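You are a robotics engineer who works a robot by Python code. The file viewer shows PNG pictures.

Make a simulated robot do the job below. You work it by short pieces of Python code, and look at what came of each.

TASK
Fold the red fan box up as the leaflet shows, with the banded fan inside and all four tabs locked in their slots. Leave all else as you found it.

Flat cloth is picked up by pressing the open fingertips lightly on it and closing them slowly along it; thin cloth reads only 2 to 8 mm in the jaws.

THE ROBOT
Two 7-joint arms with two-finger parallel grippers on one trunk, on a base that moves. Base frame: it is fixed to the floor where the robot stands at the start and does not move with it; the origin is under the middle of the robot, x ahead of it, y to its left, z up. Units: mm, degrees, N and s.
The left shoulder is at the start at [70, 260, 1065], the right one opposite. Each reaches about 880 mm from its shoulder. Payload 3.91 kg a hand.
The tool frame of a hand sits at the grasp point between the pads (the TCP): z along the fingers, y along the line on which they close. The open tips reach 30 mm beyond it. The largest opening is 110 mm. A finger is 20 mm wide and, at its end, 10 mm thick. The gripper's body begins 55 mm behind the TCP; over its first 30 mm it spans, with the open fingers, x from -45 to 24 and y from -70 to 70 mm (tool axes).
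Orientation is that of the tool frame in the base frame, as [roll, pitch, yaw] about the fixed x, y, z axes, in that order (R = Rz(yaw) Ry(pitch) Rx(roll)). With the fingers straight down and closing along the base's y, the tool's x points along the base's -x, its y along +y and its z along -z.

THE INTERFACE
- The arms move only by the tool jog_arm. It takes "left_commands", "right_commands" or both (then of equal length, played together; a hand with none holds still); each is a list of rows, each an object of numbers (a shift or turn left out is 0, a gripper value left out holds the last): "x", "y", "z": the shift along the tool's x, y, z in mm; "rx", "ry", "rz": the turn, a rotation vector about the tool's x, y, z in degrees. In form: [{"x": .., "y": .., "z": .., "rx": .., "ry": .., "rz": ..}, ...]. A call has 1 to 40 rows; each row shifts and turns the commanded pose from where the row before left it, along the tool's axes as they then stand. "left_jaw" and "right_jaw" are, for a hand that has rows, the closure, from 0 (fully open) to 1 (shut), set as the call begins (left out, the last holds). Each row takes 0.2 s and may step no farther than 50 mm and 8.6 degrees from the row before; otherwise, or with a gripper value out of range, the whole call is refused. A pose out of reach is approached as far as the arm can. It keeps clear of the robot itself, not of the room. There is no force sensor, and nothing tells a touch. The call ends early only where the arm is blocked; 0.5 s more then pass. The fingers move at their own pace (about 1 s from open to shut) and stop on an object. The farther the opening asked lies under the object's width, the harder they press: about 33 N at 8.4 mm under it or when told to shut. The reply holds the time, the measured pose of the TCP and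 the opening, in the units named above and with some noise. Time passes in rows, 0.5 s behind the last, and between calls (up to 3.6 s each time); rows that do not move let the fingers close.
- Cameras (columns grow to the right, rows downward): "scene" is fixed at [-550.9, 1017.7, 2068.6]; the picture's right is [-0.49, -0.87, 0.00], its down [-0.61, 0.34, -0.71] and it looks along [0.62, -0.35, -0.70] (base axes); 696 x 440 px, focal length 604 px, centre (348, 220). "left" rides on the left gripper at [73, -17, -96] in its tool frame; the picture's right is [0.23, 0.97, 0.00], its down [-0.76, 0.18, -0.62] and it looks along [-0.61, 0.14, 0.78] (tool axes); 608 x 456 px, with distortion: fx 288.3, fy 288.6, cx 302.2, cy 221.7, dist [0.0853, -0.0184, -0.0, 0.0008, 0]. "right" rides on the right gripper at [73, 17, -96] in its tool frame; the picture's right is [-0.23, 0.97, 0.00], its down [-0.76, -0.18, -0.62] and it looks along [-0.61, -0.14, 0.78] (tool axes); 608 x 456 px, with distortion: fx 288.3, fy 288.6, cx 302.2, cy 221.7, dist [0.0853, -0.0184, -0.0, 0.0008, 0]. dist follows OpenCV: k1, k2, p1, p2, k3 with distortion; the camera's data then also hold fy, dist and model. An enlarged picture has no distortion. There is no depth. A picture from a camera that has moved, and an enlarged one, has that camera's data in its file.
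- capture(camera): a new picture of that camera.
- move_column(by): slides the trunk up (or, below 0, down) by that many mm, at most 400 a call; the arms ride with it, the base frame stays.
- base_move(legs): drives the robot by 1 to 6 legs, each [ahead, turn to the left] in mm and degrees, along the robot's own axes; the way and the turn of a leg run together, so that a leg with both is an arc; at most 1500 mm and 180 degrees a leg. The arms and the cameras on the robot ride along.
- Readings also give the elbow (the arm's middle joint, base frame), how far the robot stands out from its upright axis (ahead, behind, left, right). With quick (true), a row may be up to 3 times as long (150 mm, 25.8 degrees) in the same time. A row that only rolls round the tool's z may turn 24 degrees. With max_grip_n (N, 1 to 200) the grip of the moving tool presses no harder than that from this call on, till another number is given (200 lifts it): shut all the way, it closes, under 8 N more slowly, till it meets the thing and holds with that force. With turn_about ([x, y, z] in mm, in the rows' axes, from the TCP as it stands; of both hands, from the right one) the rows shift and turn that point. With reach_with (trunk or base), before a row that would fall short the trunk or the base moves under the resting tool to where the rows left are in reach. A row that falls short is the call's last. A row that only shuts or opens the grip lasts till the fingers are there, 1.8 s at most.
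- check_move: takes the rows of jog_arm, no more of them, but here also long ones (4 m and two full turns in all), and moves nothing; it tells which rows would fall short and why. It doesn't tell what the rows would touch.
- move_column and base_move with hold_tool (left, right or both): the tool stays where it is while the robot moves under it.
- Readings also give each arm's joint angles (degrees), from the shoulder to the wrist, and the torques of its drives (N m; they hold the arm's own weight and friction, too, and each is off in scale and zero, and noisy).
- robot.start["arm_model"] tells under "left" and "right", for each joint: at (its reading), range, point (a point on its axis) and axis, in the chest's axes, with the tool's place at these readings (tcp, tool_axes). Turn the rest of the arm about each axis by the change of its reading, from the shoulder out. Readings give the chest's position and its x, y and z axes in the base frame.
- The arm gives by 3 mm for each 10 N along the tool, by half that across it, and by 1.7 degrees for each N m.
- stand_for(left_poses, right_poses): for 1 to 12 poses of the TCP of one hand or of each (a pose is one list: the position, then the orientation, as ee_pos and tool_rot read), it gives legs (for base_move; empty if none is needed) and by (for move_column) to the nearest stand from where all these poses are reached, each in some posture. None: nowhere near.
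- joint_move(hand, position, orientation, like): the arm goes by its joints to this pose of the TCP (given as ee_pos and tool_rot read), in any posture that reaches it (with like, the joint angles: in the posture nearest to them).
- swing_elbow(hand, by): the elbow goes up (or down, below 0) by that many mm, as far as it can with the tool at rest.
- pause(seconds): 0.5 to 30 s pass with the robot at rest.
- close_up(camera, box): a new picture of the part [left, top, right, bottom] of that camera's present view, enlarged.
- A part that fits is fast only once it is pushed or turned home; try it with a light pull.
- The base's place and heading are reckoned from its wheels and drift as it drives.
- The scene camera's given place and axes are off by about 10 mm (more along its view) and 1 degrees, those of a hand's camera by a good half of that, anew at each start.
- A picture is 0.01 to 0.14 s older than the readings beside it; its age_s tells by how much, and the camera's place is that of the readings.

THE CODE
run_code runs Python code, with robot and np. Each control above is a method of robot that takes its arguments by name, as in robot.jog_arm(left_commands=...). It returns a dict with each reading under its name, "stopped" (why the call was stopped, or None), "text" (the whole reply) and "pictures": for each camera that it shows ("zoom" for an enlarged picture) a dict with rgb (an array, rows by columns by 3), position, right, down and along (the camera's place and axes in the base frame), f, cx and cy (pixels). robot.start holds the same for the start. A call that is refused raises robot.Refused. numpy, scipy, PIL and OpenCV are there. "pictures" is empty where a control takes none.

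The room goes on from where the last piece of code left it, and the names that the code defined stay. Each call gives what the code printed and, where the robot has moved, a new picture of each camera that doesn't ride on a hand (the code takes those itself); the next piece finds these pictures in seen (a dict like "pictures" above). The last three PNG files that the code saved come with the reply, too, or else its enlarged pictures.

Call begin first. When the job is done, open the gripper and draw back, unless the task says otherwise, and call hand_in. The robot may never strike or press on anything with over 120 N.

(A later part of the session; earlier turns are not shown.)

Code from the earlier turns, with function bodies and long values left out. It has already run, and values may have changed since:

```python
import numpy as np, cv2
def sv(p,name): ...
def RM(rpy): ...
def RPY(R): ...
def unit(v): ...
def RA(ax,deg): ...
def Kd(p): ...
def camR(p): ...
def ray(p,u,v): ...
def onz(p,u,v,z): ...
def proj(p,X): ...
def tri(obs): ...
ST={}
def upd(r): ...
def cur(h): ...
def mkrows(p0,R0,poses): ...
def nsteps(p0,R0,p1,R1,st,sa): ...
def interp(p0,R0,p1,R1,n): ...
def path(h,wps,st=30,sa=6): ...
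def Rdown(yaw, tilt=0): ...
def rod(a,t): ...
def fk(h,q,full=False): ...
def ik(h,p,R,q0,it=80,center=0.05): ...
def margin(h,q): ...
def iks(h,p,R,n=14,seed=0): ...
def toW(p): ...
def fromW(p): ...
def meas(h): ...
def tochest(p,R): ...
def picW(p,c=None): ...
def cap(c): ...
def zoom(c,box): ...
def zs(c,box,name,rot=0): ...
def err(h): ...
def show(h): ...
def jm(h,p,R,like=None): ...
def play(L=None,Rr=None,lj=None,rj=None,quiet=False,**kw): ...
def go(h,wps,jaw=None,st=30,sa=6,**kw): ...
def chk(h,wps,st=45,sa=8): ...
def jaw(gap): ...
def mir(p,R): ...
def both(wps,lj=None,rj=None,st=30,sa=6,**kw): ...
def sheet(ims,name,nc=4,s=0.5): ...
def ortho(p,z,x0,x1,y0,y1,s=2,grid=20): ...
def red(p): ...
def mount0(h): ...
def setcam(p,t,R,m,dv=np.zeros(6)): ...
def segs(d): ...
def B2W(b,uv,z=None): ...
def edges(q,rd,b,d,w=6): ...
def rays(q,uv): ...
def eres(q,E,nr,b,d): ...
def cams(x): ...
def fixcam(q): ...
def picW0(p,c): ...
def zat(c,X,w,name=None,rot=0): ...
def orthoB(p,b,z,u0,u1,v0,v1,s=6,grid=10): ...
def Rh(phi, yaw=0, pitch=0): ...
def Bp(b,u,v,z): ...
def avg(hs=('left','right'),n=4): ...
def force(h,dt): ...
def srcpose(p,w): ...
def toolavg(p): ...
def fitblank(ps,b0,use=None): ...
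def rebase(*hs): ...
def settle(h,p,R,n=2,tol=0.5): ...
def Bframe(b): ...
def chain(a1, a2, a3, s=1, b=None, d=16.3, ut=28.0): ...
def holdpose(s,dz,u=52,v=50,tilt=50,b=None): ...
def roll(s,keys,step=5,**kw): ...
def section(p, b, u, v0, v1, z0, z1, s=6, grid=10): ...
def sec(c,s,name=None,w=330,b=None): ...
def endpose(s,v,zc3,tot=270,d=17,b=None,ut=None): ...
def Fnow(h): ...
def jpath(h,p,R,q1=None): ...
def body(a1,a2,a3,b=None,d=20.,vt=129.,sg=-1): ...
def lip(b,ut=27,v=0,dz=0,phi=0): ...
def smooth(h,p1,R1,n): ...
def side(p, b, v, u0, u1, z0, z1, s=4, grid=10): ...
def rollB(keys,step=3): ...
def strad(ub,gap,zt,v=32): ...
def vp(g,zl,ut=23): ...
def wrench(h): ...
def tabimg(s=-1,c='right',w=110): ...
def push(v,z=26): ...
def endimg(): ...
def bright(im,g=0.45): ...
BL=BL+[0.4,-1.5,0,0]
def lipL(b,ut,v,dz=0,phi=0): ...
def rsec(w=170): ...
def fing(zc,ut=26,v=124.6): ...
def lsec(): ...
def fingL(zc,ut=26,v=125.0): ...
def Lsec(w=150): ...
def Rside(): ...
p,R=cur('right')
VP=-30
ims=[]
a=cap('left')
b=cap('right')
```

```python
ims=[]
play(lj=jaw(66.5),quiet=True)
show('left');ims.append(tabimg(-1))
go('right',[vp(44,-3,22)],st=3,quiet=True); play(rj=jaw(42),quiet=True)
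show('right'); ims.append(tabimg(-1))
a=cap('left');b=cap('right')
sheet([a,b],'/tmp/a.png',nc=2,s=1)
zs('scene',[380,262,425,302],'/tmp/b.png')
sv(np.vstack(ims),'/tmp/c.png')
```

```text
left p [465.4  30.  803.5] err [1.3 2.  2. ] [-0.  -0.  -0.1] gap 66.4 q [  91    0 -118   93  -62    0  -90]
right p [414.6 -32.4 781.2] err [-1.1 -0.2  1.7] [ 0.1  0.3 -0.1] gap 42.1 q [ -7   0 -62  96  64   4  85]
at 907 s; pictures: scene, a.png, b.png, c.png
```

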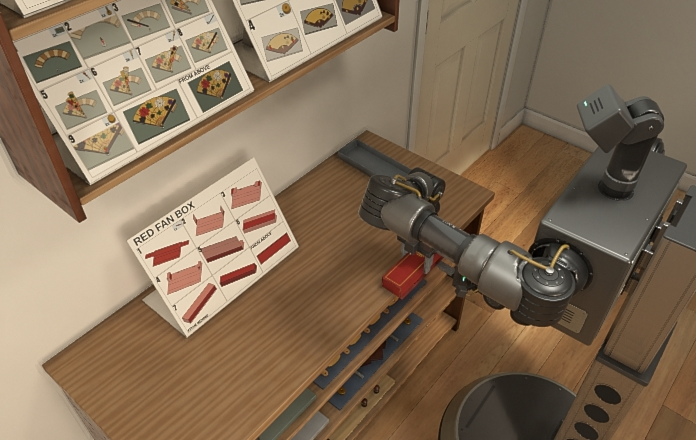

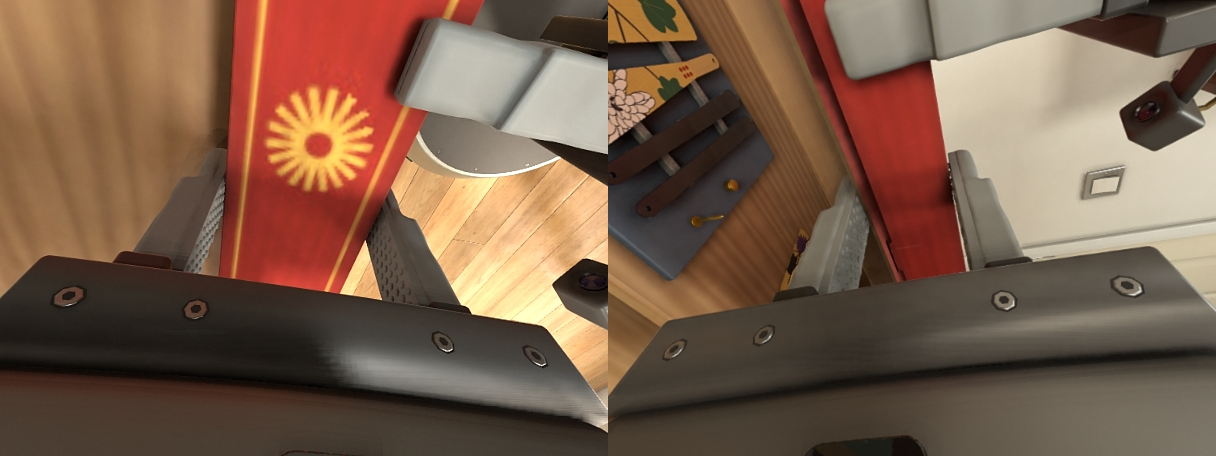

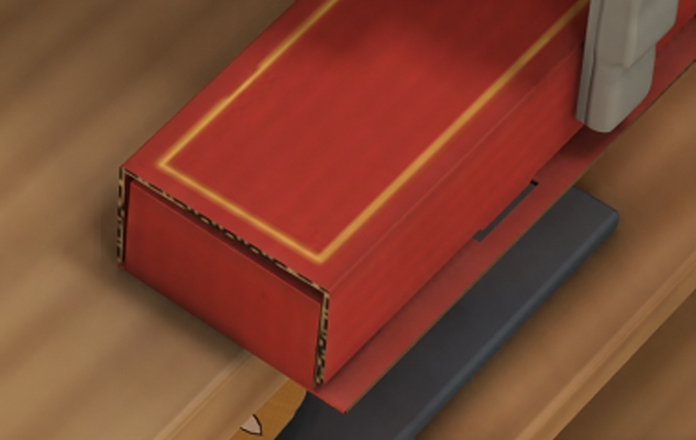

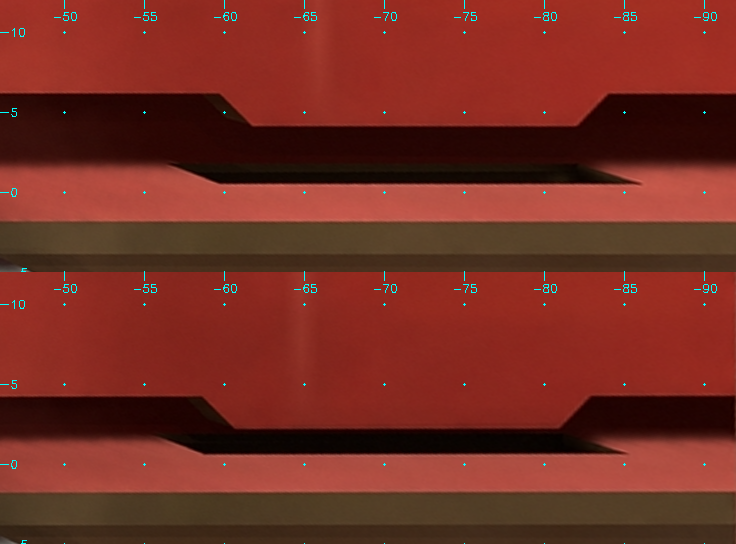

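```python
ims=[]
go('right',[lip(BL,22,v=VP,dz=17.5)],st=3,quiet=True)
show('right');ims.append(tabimg(-1))
play(rj=1,max_grip_n=8,quiet=True); upd(robot.pause(seconds=1))
show('right');ims.append(tabimg(-1))
a=cap('left');b=cap('right')
sheet([a,b],'/tmp/a.png',nc=2,s=1)
zs('scene',[380,262,425,302],'/tmp/b.png')
sv(np.vstack(ims),'/tmp/c.png')
```

```text
right p [414.8 -33.2 779.5] err [-1.  -1.   1.5] [ 0.1  0.3 -0.1] gap 42.1 q [ -7   0 -61  95  64   4  85]
right p [416.1 -32.2 779.9] err [ 0.3 -0.1  1.9] [ 0.1  0.2 -0.1] gap 37.9 q [ -7   0 -62  95  64   4  85]
at 909 s; pictures: scene, a.png, b.png, c.png
```

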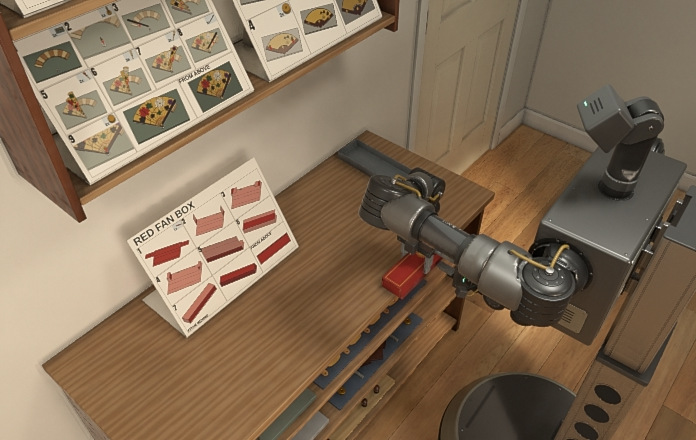

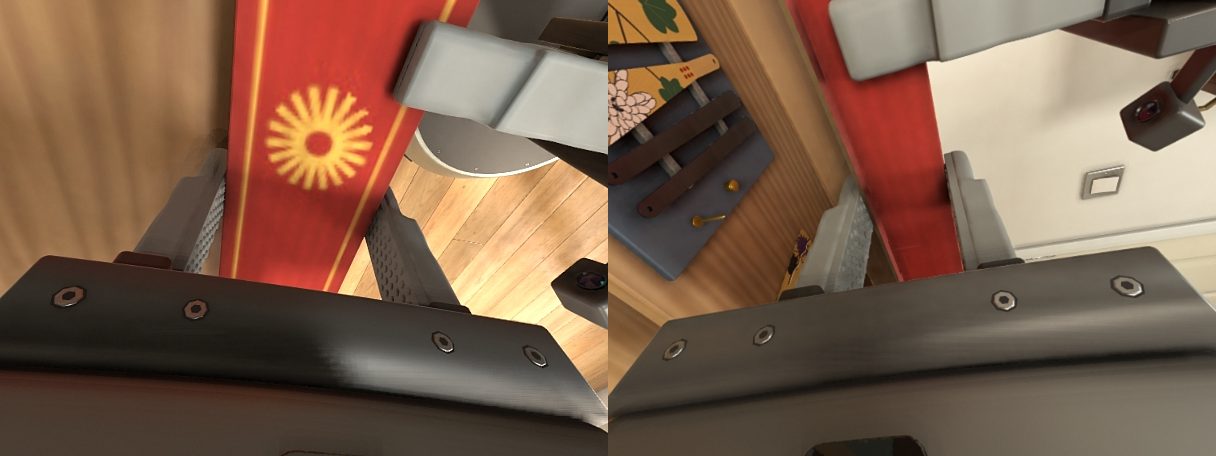

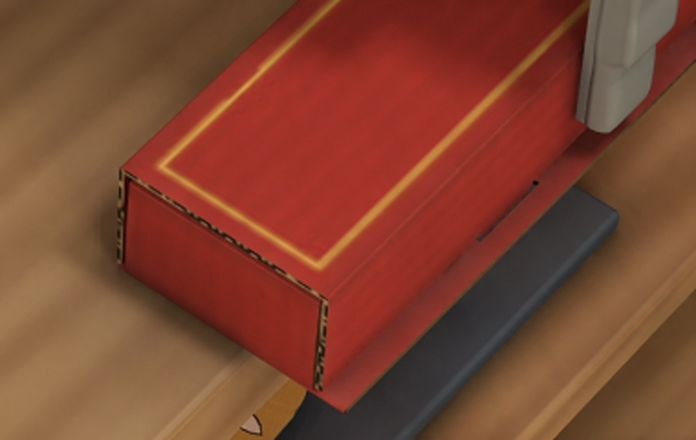

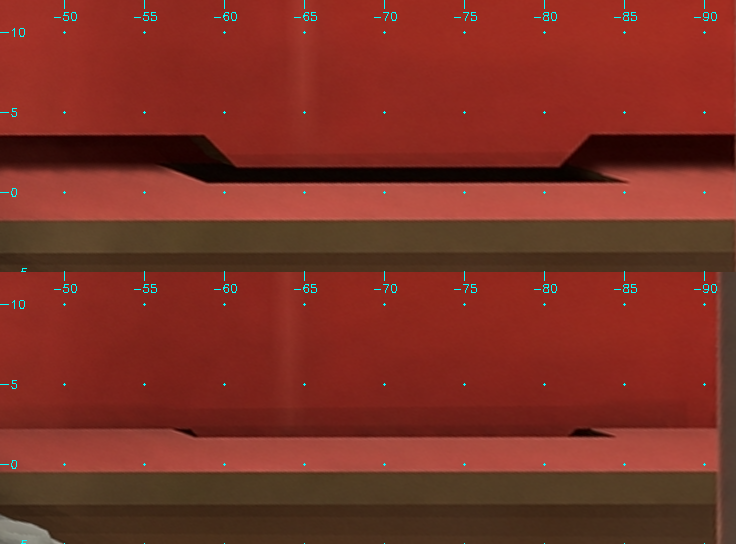

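```python
ims=[]
go('right',[lip(BL,22,v=VP,dz=16.3)],st=3,quiet=True)
upd(robot.pause(seconds=6))
show('right');ims.append(tabimg(-1))
play(lj=jaw(74),quiet=True); upd(robot.pause(seconds=1))
show('left');show('right');ims.append(tabimg(-1))
a=cap('left');b=cap('right')
sheet([a,b],'/tmp/a.png',nc=2,s=1)
zs('scene',[380,262,425,302],'/tmp/b.png')
sv(np.vstack(ims),'/tmp/c.png')
```

```text
right p [415.1 -32.5 778.8] err [-0.6 -0.3  2. ] [ 0.1 -0.3 -0. ] gap 37.9 q [ -6   0 -62  95  65   5  86]
left p [465.5  29.2 804.5] err [1.4 1.2 3. ] [-0.  -0.  -0.1] gap 74.0 q [  91    0 -118   93  -62    0  -90]
right p [415.1 -32.3 778.8] err [-0.7 -0.2  2. ] [ 0.1 -0.3 -0. ] gap 37.9 q [ -6   0 -62  95  65   5  86]
at 917 s; pictures: scene, a.png, b.png, c.png
```

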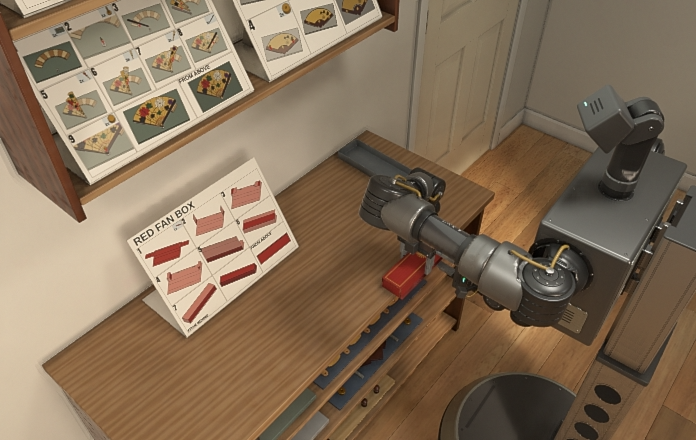

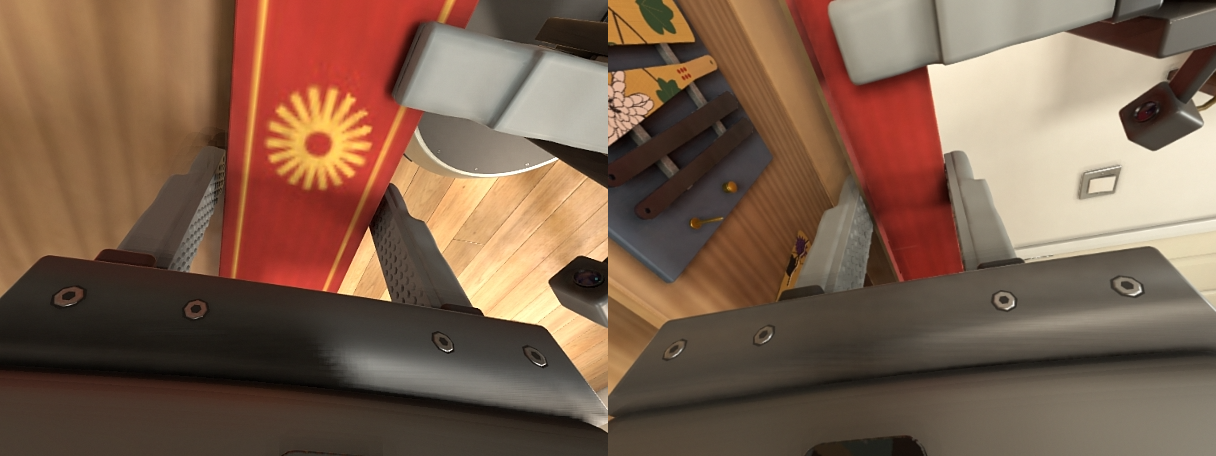

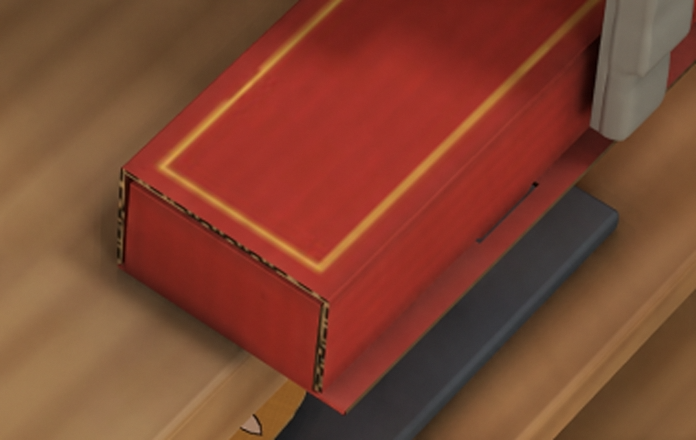

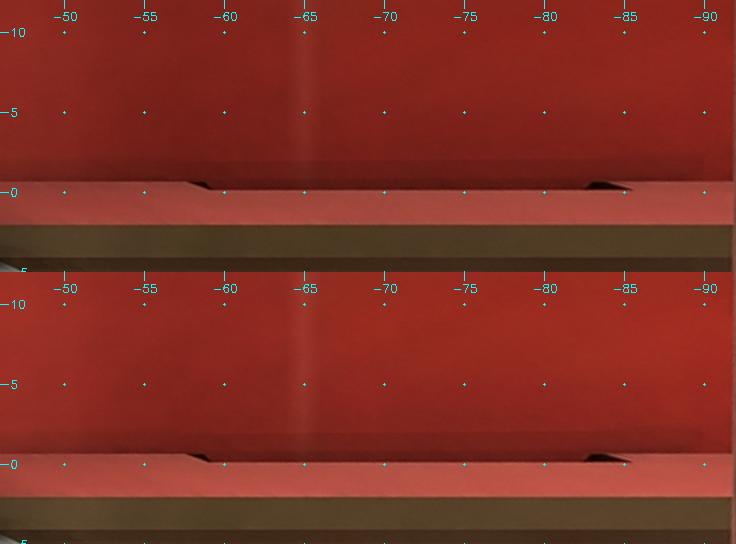

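```python
ims=[]
for n in (5,3,1):
    play(rj=1,max_grip_n=n,quiet=True); upd(robot.pause(seconds=0.7)); show('right')
ims.append(tabimg(-1))
play(rj=jaw(44),max_grip_n=8,quiet=True); upd(robot.pause(seconds=2)); show('right')
ims.append(tabimg(-1))
a=cap('left');b=cap('right')
sheet([a,b],'/tmp/a.png',nc=2,s=1)
zs('scene',[380,262,425,302],'/tmp/b.png')
sv(np.vstack(ims),'/tmp/c.png')
```

```text
right p [415.1 -32.3 778.8] err [-0.7 -0.2  2. ] [ 0.1 -0.3 -0. ] gap 37.9 q [ -6   0 -62  95  65   5  86]
right p [415.1 -32.3 778.9] err [-0.7 -0.2  2.1] [-0.1 -0.3 -0.1] gap 38.3 q [ -6   0 -62  95  65   5  86]
right p [415.1 -32.3 778.9] err [-0.7 -0.2  2.1] [ 0.2 -0.2 -0.1] gap 38.3 q [ -6   0 -62  95  65   5  86]
right p [413.6 -31.1 777.7] err [-2.1  1.1  0.9] [-0.1  0.1 -0. ] gap 44.0 q [ -6   0 -62  95  65   4  86]
at 924 s; pictures: scene, a.png, b.png, c.png
```

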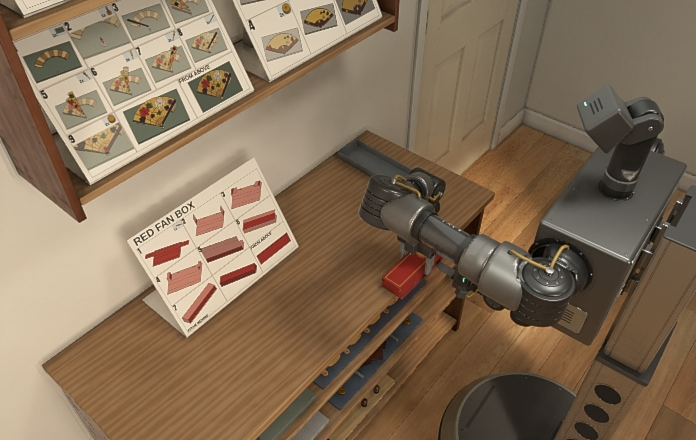

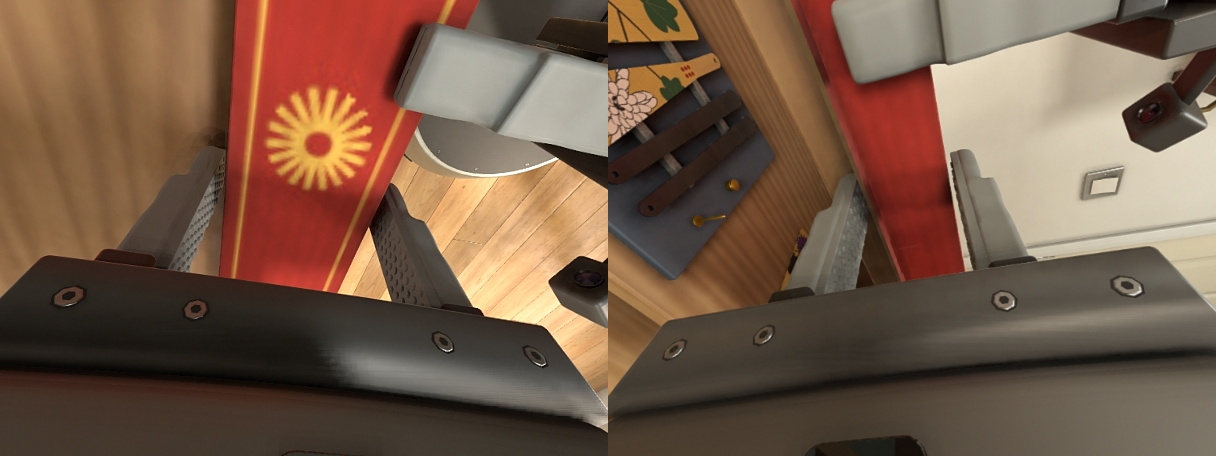

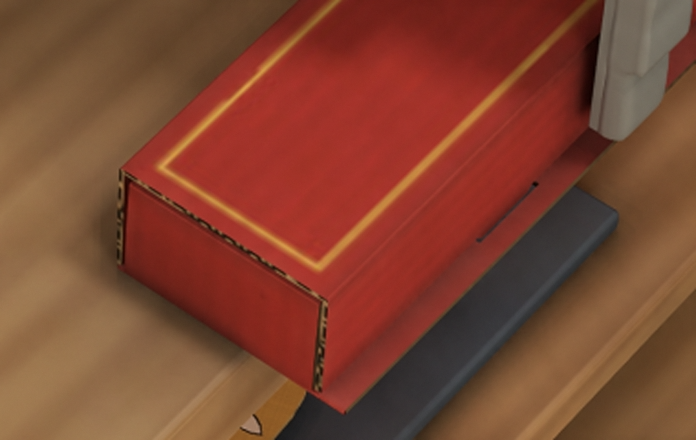

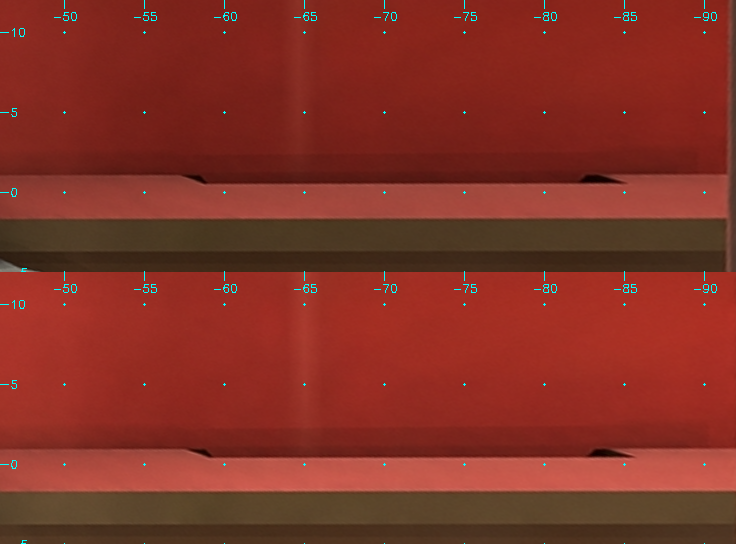

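```python
play(rj=jaw(60),lj=jaw(95),quiet=True); upd(robot.pause(seconds=1.5)); show('right');show('left')
p,R=cur('right')
go('right',[(p-70*R[:,2],R)],st=12,quiet=True)
p,R=cur('left')
go('left',[(p+[0,0,90],R)],st=15,quiet=True)
show('right');show('left')
a=cap('left');b=cap('right')
sheet([a,b],'/tmp/a.png',nc=2,s=1)
zs('scene',[370,215,480,305],'/tmp/b.png')
```

```text
right p [413.7 -31.1 777.6] err [-2.   1.   0.8] [-0.1  0.1 -0. ] gap 60.1 q [ -6   0 -62  95  65   4  86]
left p [465.9  29.3 804.2] err [1.8 1.3 2.7] [-0.  -0.  -0.1] gap 94.9 q [  91    0 -118   93  -62    0  -90]
right p [345.3 -28.1 777.2] err [-0.6  1.3  0.4] [-0.1  0.1 -0. ] gap 60.1 q [-14   1 -67  98  69  11  83]
left p [465.3  28.5 893. ] err [1.2 0.5 1.5] [-0.  -0.1 -0.1] gap 94.9 q [ 100    2 -111   99  -68    7  -86]
at 929 s; pictures: scene, a.png, b.png
```

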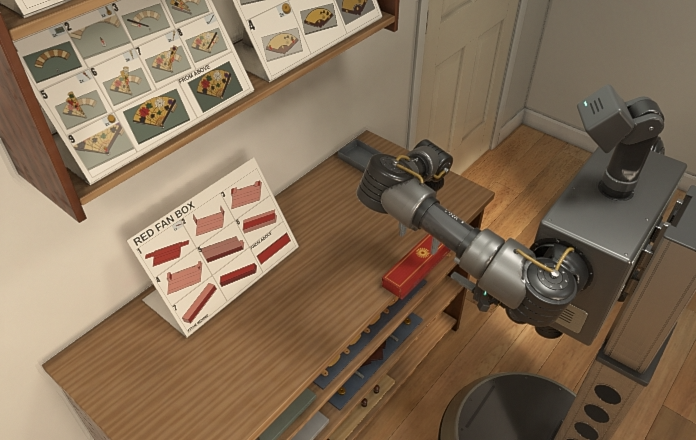

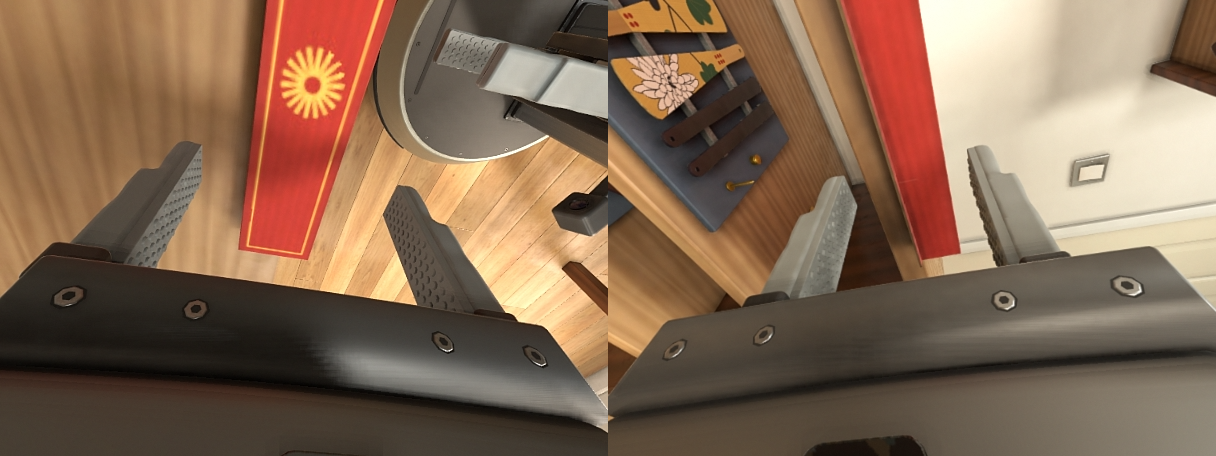

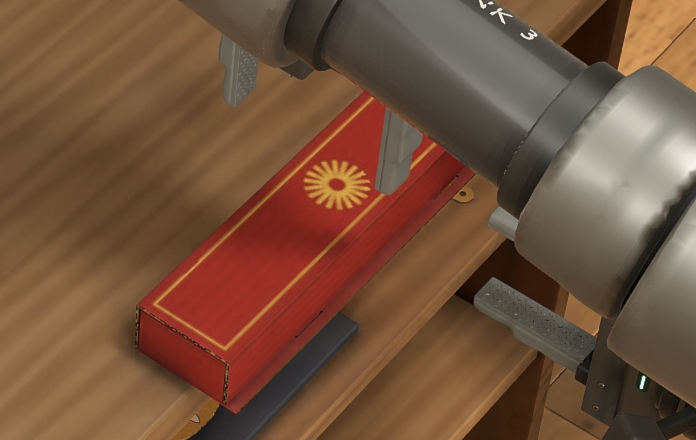

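```python
p,R=cur('left')
go('left',[(p+[0,0,40],R)],st=15,quiet=True)
go('right',[lip(BL,-48,v=5,dz=40)],st=15,quiet=True)
show('right')
sv(np.vstack([tabimg(1),tabimg(-1)]),'/tmp/c.png')
a=cap('left');b=cap('right')
sheet([a,b],'/tmp/a.png',nc=2,s=1)
```

```text
right p [346.1   6.7 802.6] err [-1.   1.2  2.1] [-0.1  0.2 -0.1] gap 60.1 q [-13  -4 -68  99  69  10  78]
at 931 s; pictures: scene, c.png, a.png
```

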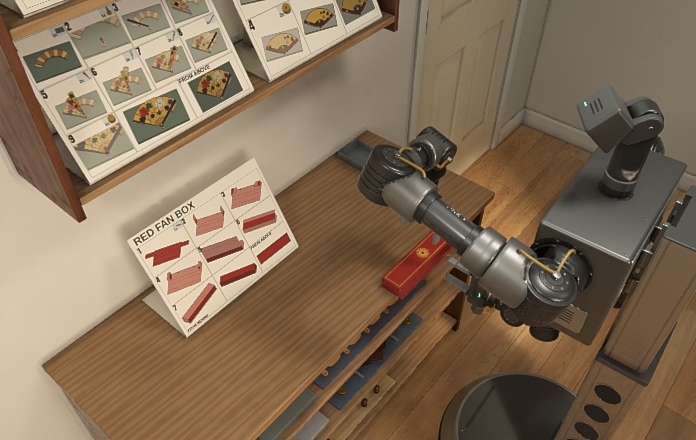

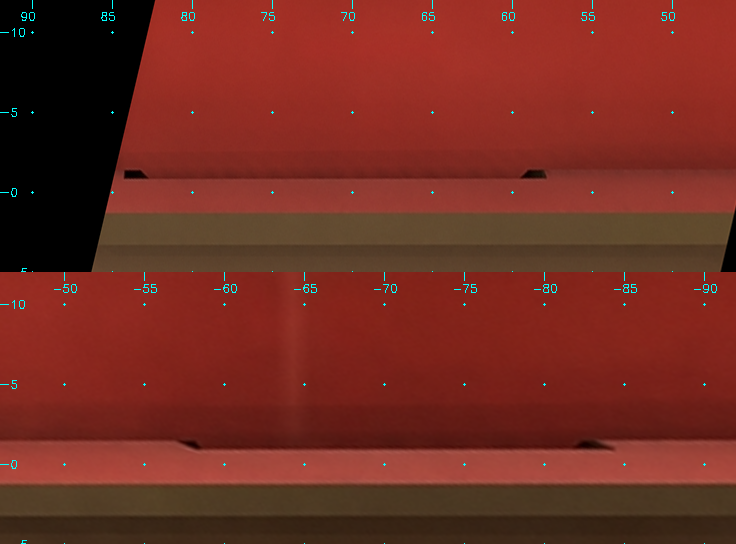

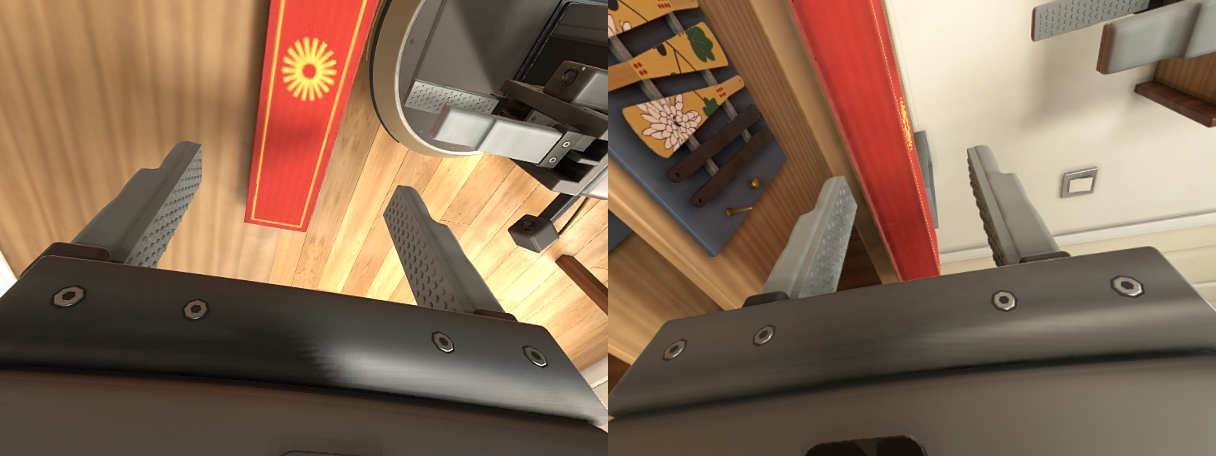

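```python
p,R=cur('left')
go('left',[(np.array([470,150,990.]),R)],st=25,quiet=True); show('left')
go('right',[lip(BL,-48,v=0,dz=40)],st=15,quiet=True)
play(rj=0,quiet=True)
print(chk('right',[lip(BL,-40,v=0,dz=30,phi=45),lip(BL,-30,v=0,dz=20,phi=90),lip(BL,4,v=0,dz=17,phi=90),lip(BL,79,v=0,dz=17,phi=90)]))
```

```text
left p [470.9 149.1 990.9] err [ 0.9 -0.9  0.9] [-0.  -0.  -0.1] gap 94.9 q [ 115   20 -112  113  -69   16  -91]
15 every row is in reach
every row is in reach
at 935 s; pictures: scene
```

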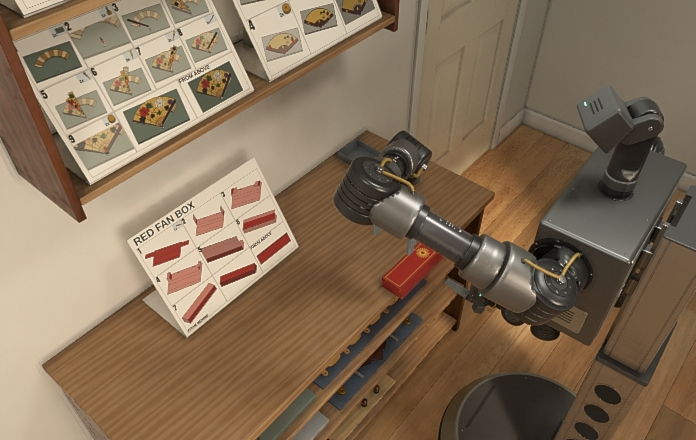

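```python
wp=[lip(BL,-48,v=0,dz=20,phi=-45),lip(BL,-40,v=0,dz=-15,phi=-90)]
print(chk('right',wp))
for p,R in wp: print(p.round(), (p+R@np.array([73,17,-96])).round())
print({k:v for k,v in ST.items() if 'elbow' in k or 'chest' in k or 'base' in k or 'stand' in k})
print([ (j['range']) for j in robot.start['arm_model']['right']['joints']] if 'joints' in robot.start['arm_model']['right'] else robot.start['arm_model']['right'])
```

```text
12 every row is in reach
every row is in reach
[347.   0. 780.] [253.  44. 844.]
[355.   0. 746.] [258. -13. 818.]
{'left_elbow': [161.7, 577.2, 1326.3], 'right_elbow': [9.3, -111.6, 814.7], 'stands out': [538.0, 284.0, 431.0, 323.0], 'chest position': [-67.3, 83.4, 1184.6], 'chest axes': [[0.9155, 0.4024, -0.0001], [-0.4024, 0.9155, 0.0], [0.0001, 0.0001, 1.0]]}
{'at': [122.43, -7.83, -77.23, 112.16, -83.65, 32.37, -144.48], 'range': [[-66.0, 170.0], [-23.0, 147.0], [-147.0, 147.0], [2.0, 144.0], [-84.0, 84.0], [-115.0, 115.0], [-172.0, 172.0]], 'point': [[69.9, -188.1, 0.0], [69.9, -260.4, 0.0], [164.8, -245.0, 60.3], [379.1, -179.0, 204.7], [277.6, 32.0, 199.6], [311.5, 56.1, 134.2], [311.5, 56.1, 79.2]], 'axis': [[0.0, -1.0, -0.0003], [0.5364, 0.0002, -0.8439], [0.8361, 0.136, 0.5315], [-0.4977, -0.2192, 0.8392], [0.6874, 0.4904, 0.5358], [-0.5808, 0.8141, 0.0], [0.0004, 0.0003, -1.0]], 'slides': [False, False, False, False, False, False, False], 'tcp': [311.5, 56.1, -55.8], 'tool_axes': [[-1.0, 0.0002, -0.0004], [0.0002, 1.0, 0.0003], [0.0004, 0.0003, -1.0]]}
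at 935 s; pictures: scene
```

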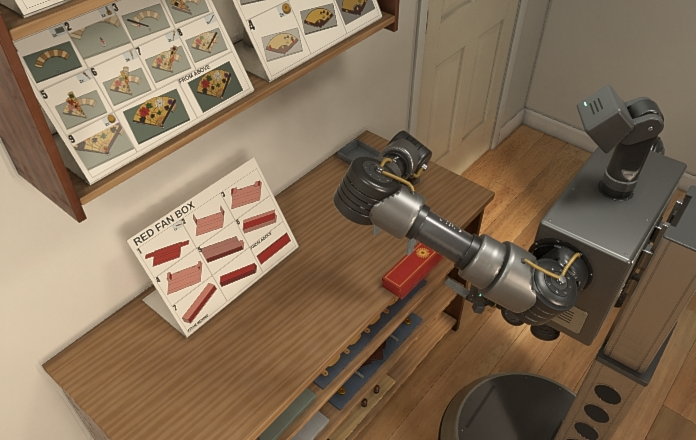

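```python
wp=[lip(BL,-48,v=0,dz=20,phi=45),lip(BL,-40,v=0,dz=-15,phi=90)]
for p,R in wp: print(p.round(), (p+R@np.array([73,17,-96])).round())
print(chk('right',wp))
go('right',wp,st=15,quiet=True); show('right')
b=cap('right'); sv(b['rgb'],'/tmp/a.png')
z1=zat('right',Bp(BL,22,120,759.5),110);z2=zat('right',Bp(BL,22,-120,759.5),110)
sheet([np.rot90(z1['rgb'],2),np.rot90(z2['rgb'],2)],'/tmp/b.png',nc=2,s=1)
```

```text
[347.   0. 780.] [253.  68. 741.]
[355.   0. 746.] [260.  21. 672.]
12 every row is in reach
every row is in reach
right p [353.3   0.7 747. ] err [-1.7  0.5  1.5] [-0.3  0.1 -0. ] gap 109.8 q [-11  -4 -67  86  70  13   0]
at 938 s; pictures: scene, a.png, b.png
```

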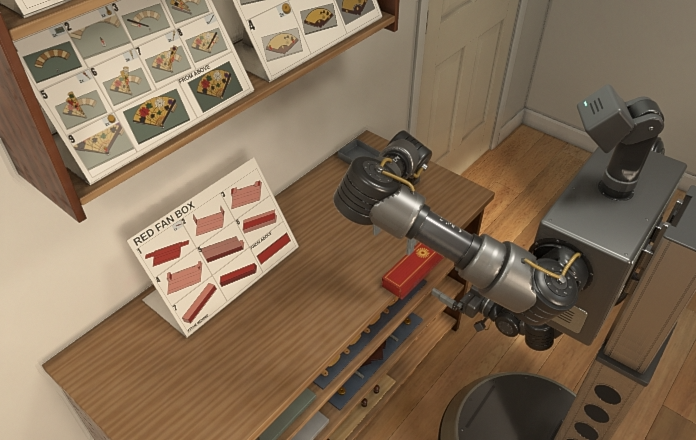

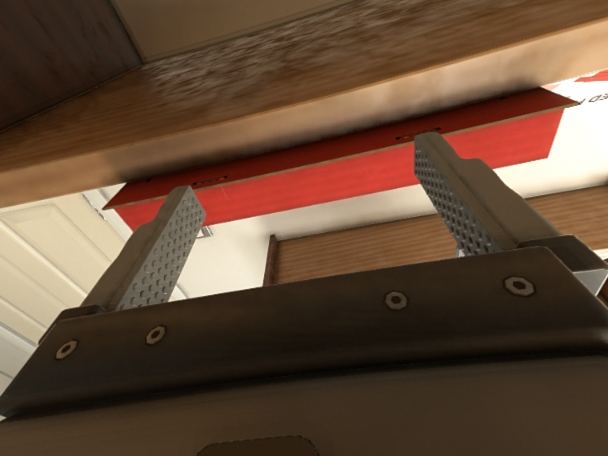

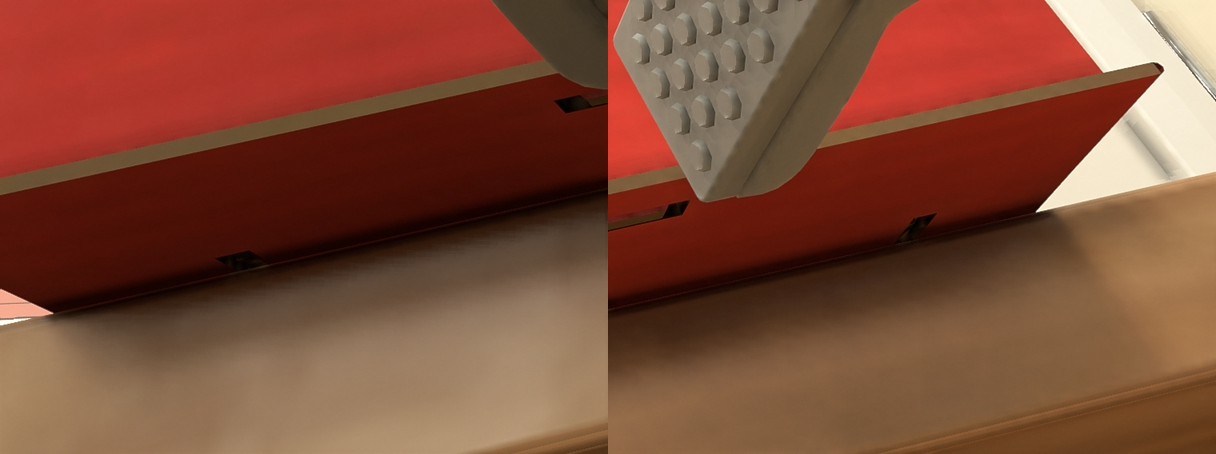

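```python
play(rj=jaw(20),quiet=True); upd(robot.pause(seconds=1.5))
def bright(im,g=0.5): return (255*(np.asarray(im)/255.)**g).astype(np.uint8)
ims=[]
for X in (Bp(BL,30,110,759.5),Bp(BL,30,-110,759.5),Bp(BL,9,70,759.5),Bp(BL,9,-70,759.5)):
    acc=np.mean([zat('right',X,60)['rgb'].astype(float) for i in range(4)],0)
    ims.append(bright(np.rot90(acc,2),0.55))
sheet(ims,'/tmp/b.png',nc=2,s=1)
```

```text
at 945 s; pictures: scene, b.png
```

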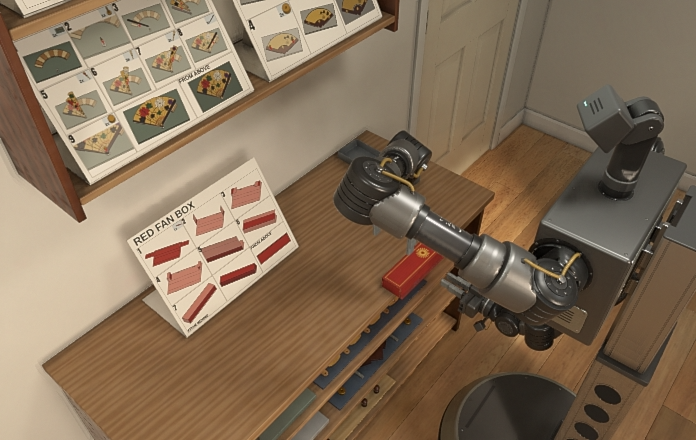

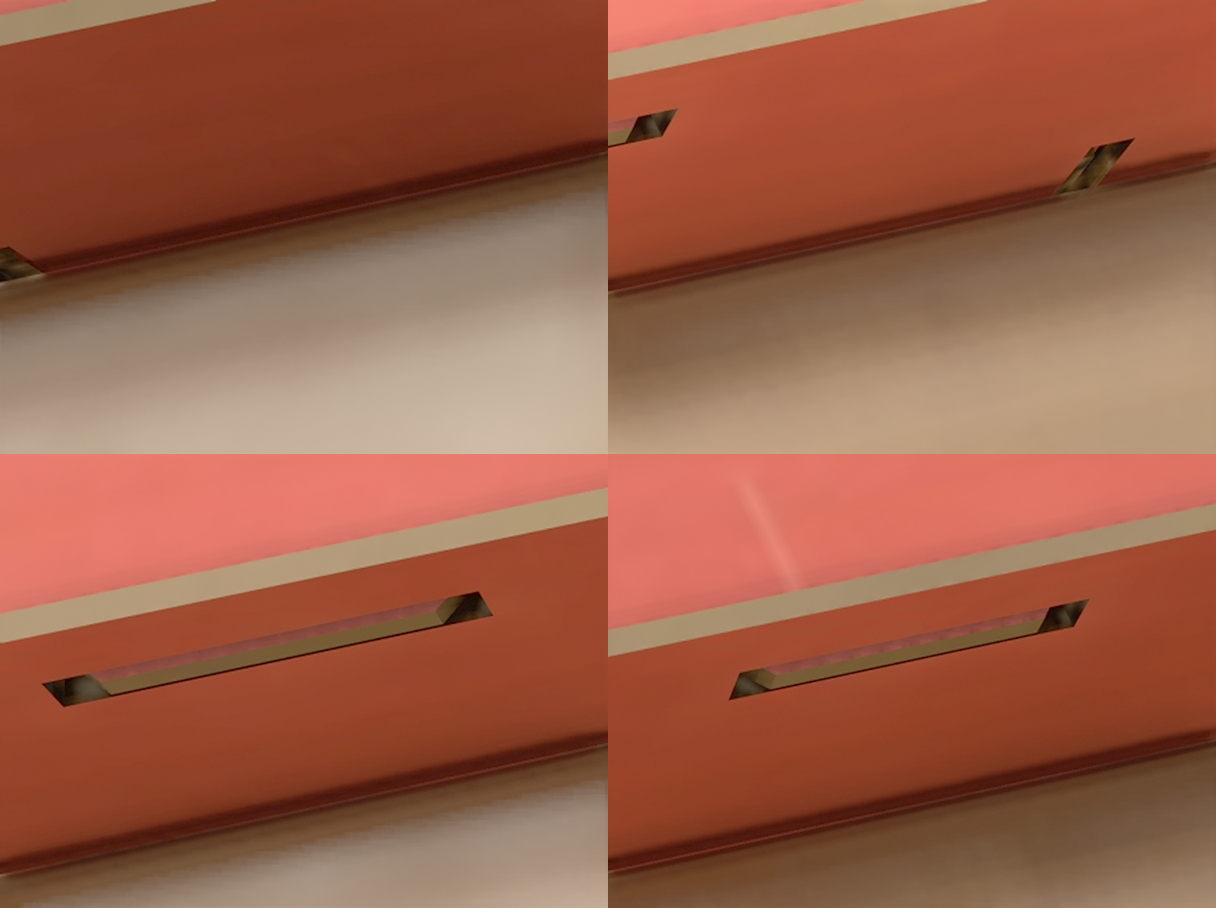

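```python
ims=[]
for X in (Bp(BL,29,128,759.5),Bp(BL,29,-122,759.5)):
    acc=np.mean([zat('right',X,32)['rgb'].astype(float) for i in range(4)],0)
    ims.append(bright(np.rot90(acc,2),0.5))
sheet(ims,'/tmp/b.png',nc=2,s=1)
```

```text
at 945 s; pictures: b.png
```

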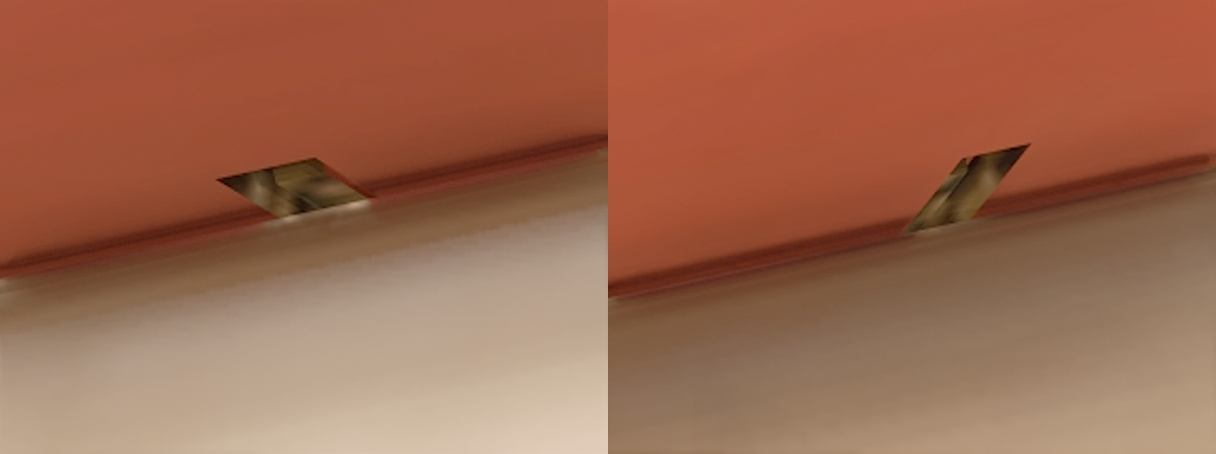

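```python
wp=[lip(BL,-40,v=-70,dz=-40,phi=90),lip(BL,-15,v=-140,dz=-50,phi=90)]
for p,R in wp: print(p.round(), (p+R@np.array([73,17,-96])).round())
r=chk('right',wp)
if 'every row' in str(r):
    go('right',wp,st=15,quiet=True); show('right')
    b=cap('right'); sv(np.rot90(b['rgb'],2),'/tmp/a.png')
    ims=[]
    for w in (70,30):
        acc=np.mean([zat('right',Bp(BL,29,-122,759.5),w)['rgb'].astype(float) for i in range(4)],0)
        ims.append(bright(np.rot90(acc,2),0.5))
    sheet(ims,'/tmp/b.png',nc=2,s=1)
```

```text
[352. -70. 720.] [257. -49. 648.]
[ 375. -141.  710.] [ 279. -120.  638.]
4 every row is in reach
right p [ 373.9 -141.3  711.1] err [-0.7 -0.7  0.6] [-0.1 -0.1 -0.3] gap 20.0 q [-12  13 -60  92  66  10  12]
at 948 s; pictures: scene, a.png, b.png
```

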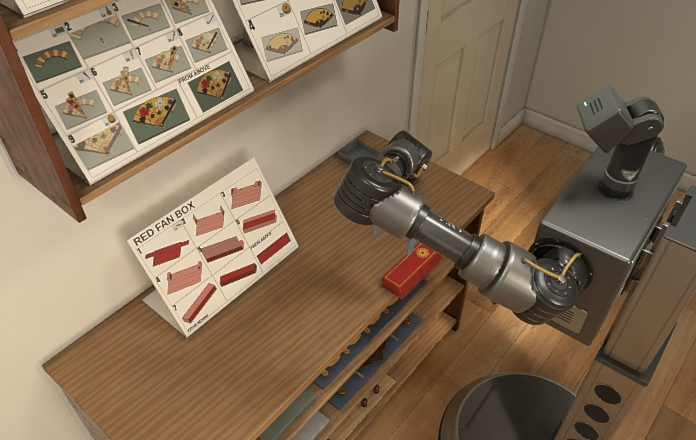

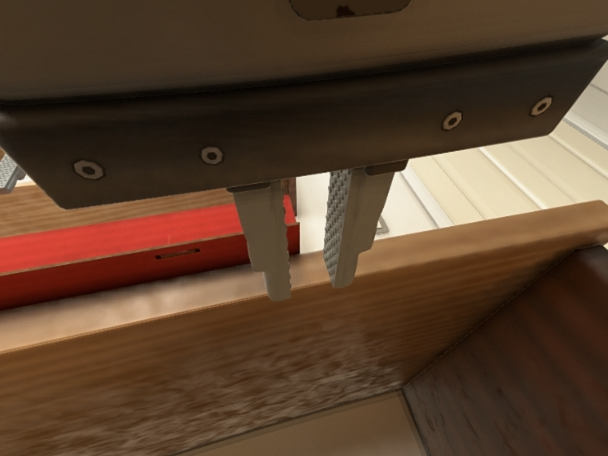

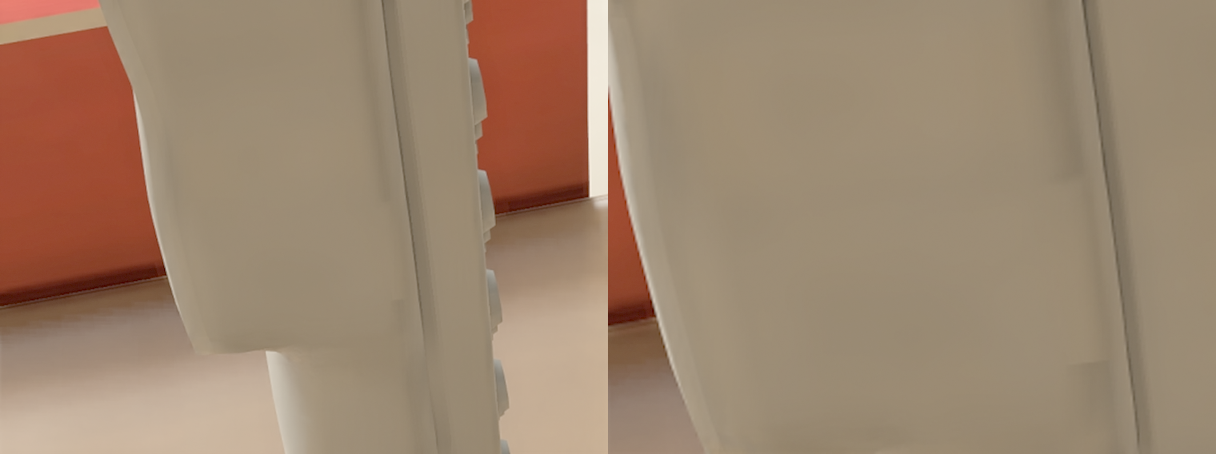

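```python
play(rj=0,quiet=True); upd(robot.pause(seconds=2)); show('right')
ims=[]
for w in (70,30):
    acc=np.mean([zat('right',Bp(BL,29,-122,759.5),w)['rgb'].astype(float) for i in range(4)],0)
    ims.append(bright(np.rot90(acc,2),0.5))
sheet(ims,'/tmp/b.png',nc=2,s=1)
```

```text
right p [ 372.3 -140.1  710.4] err [-2.2  0.5 -0.1] [-0.2 -0.1 -0.1] gap 109.9 q [-12  13 -60  92  66  10  12]
at 951 s; pictures: scene, b.png
```

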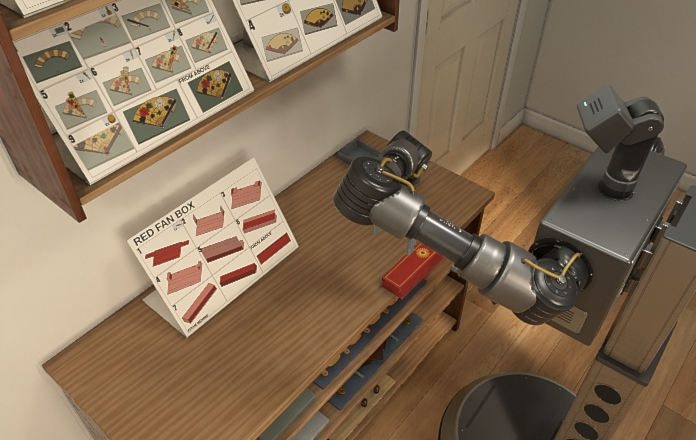

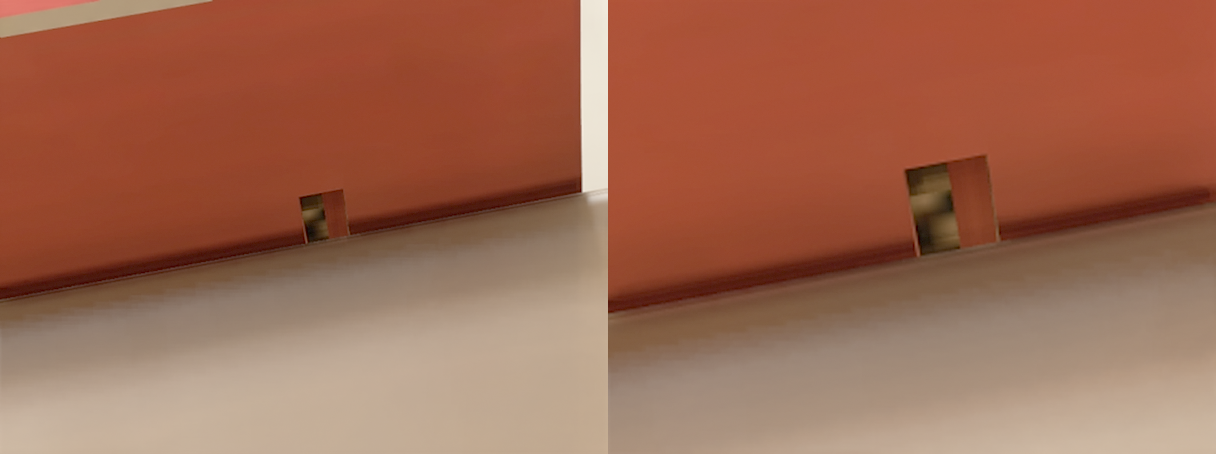

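```python
def under(w=36,n=4):
    zz=[zat('right',Bp(BL,29,-122,759.5),w) for i in range(n)]
    z=dict(zz[0]); z['rgb']=np.mean([q['rgb'].astype(np.float32) for q in zz],0)
    us=np.linspace(20,38,18*30); vs=np.linspace(-112,-132,20*30)
    U,V=np.meshgrid(us,vs,indexing='ij')
    o=Bp(BL,0,0,759.5);eu=Bp(BL,1,0,759.5)-o;ev=Bp(BL,0,1,759.5)-o
    X=o+U[...,None]*eu+V[...,None]*ev
    uv=np.asarray(proj(z,X.reshape(-1,3))).reshape(U.shape+(2,)).astype(np.float32)
    return bright(np.clip(cv2.remap(z['rgb'],uv[...,0],uv[...,1],cv2.INTER_CUBIC),0,255),0.5)
i0=under()
wp=[lip(BL,-25,v=-230,dz=-30,phi=90)]
r=chk('right',wp)
if 'every row' in str(r):
    go('right',wp,st=15,quiet=True); play(rj=1,quiet=True); upd(robot.pause(seconds=2)); show('right')
    i1=under()
    b=cap('right'); sv(np.rot90(b['rgb'],2),'/tmp/a.png')
    sheet([i0,i1],'/tmp/b.png',nc=2,s=1)
```

```text
3 every row is in reach
right p [ 360.5 -230.7  732.2] err [-0.6 -0.5  1.7] [ 0.1  0.1 -0.2] gap 0.2 q [-16  26 -58 102  66   8  16]
at 960 s; pictures: scene, a.png, b.png
```

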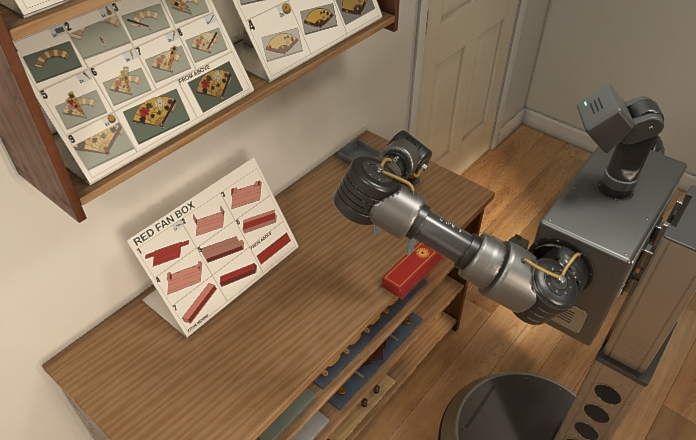

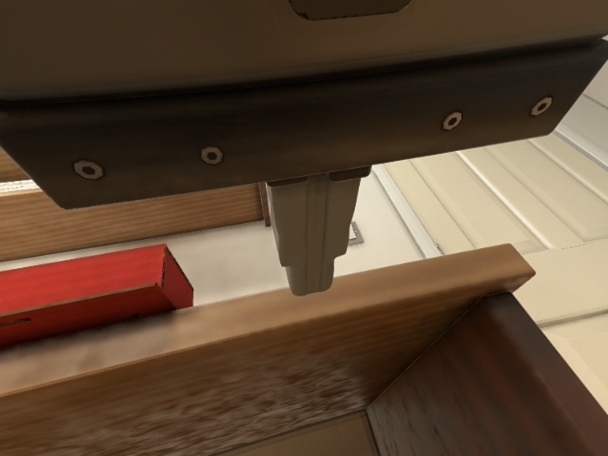

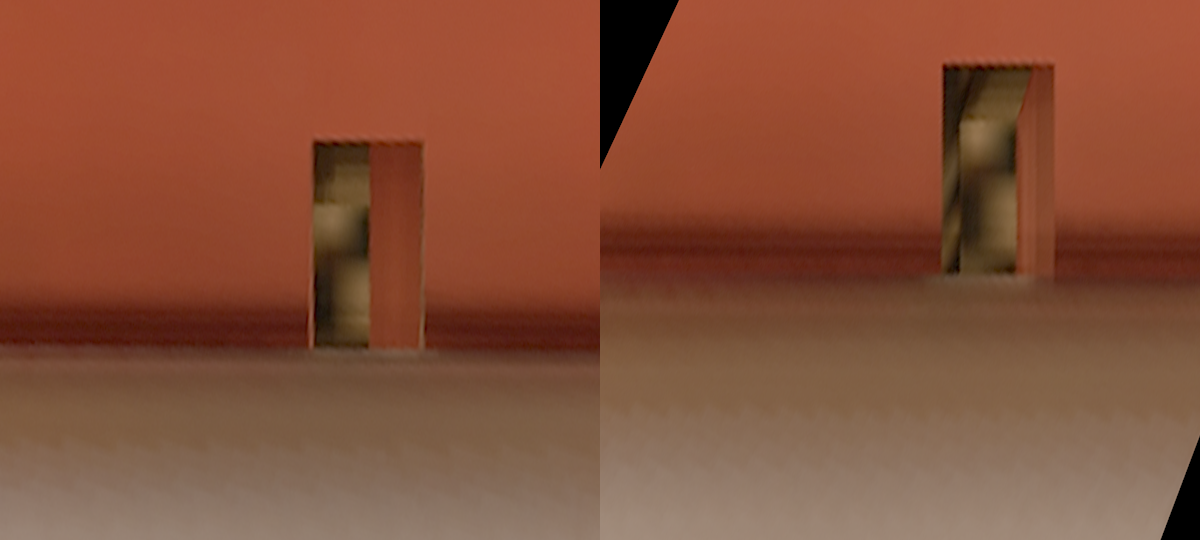

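```python
z=zat('right',Bp(BL,30,-143,778),90); sv(bright(np.rot90(z['rgb'],2),0.7),'/tmp/a.png')
wp=[lip(BL,-35,v=-200,dz=5,phi=60),lip(BL,-35,v=-215,dz=22,phi=0)]
r=chk('right',wp)
if 'every row' in str(r):
    go('right',wp,st=15,quiet=True); show('right')
    b=cap('right'); sv(b['rgb'],'/tmp/b.png')
```

```text
12 every row is in reach
right p [ 351.3 -215.8  783.9] err [-0.4 -1.   1.4] [-0.  -0.1  0.1] gap 0.2 q [-21  25 -53 115  60   6  94]
at 963 s; pictures: scene, a.png, b.png
```

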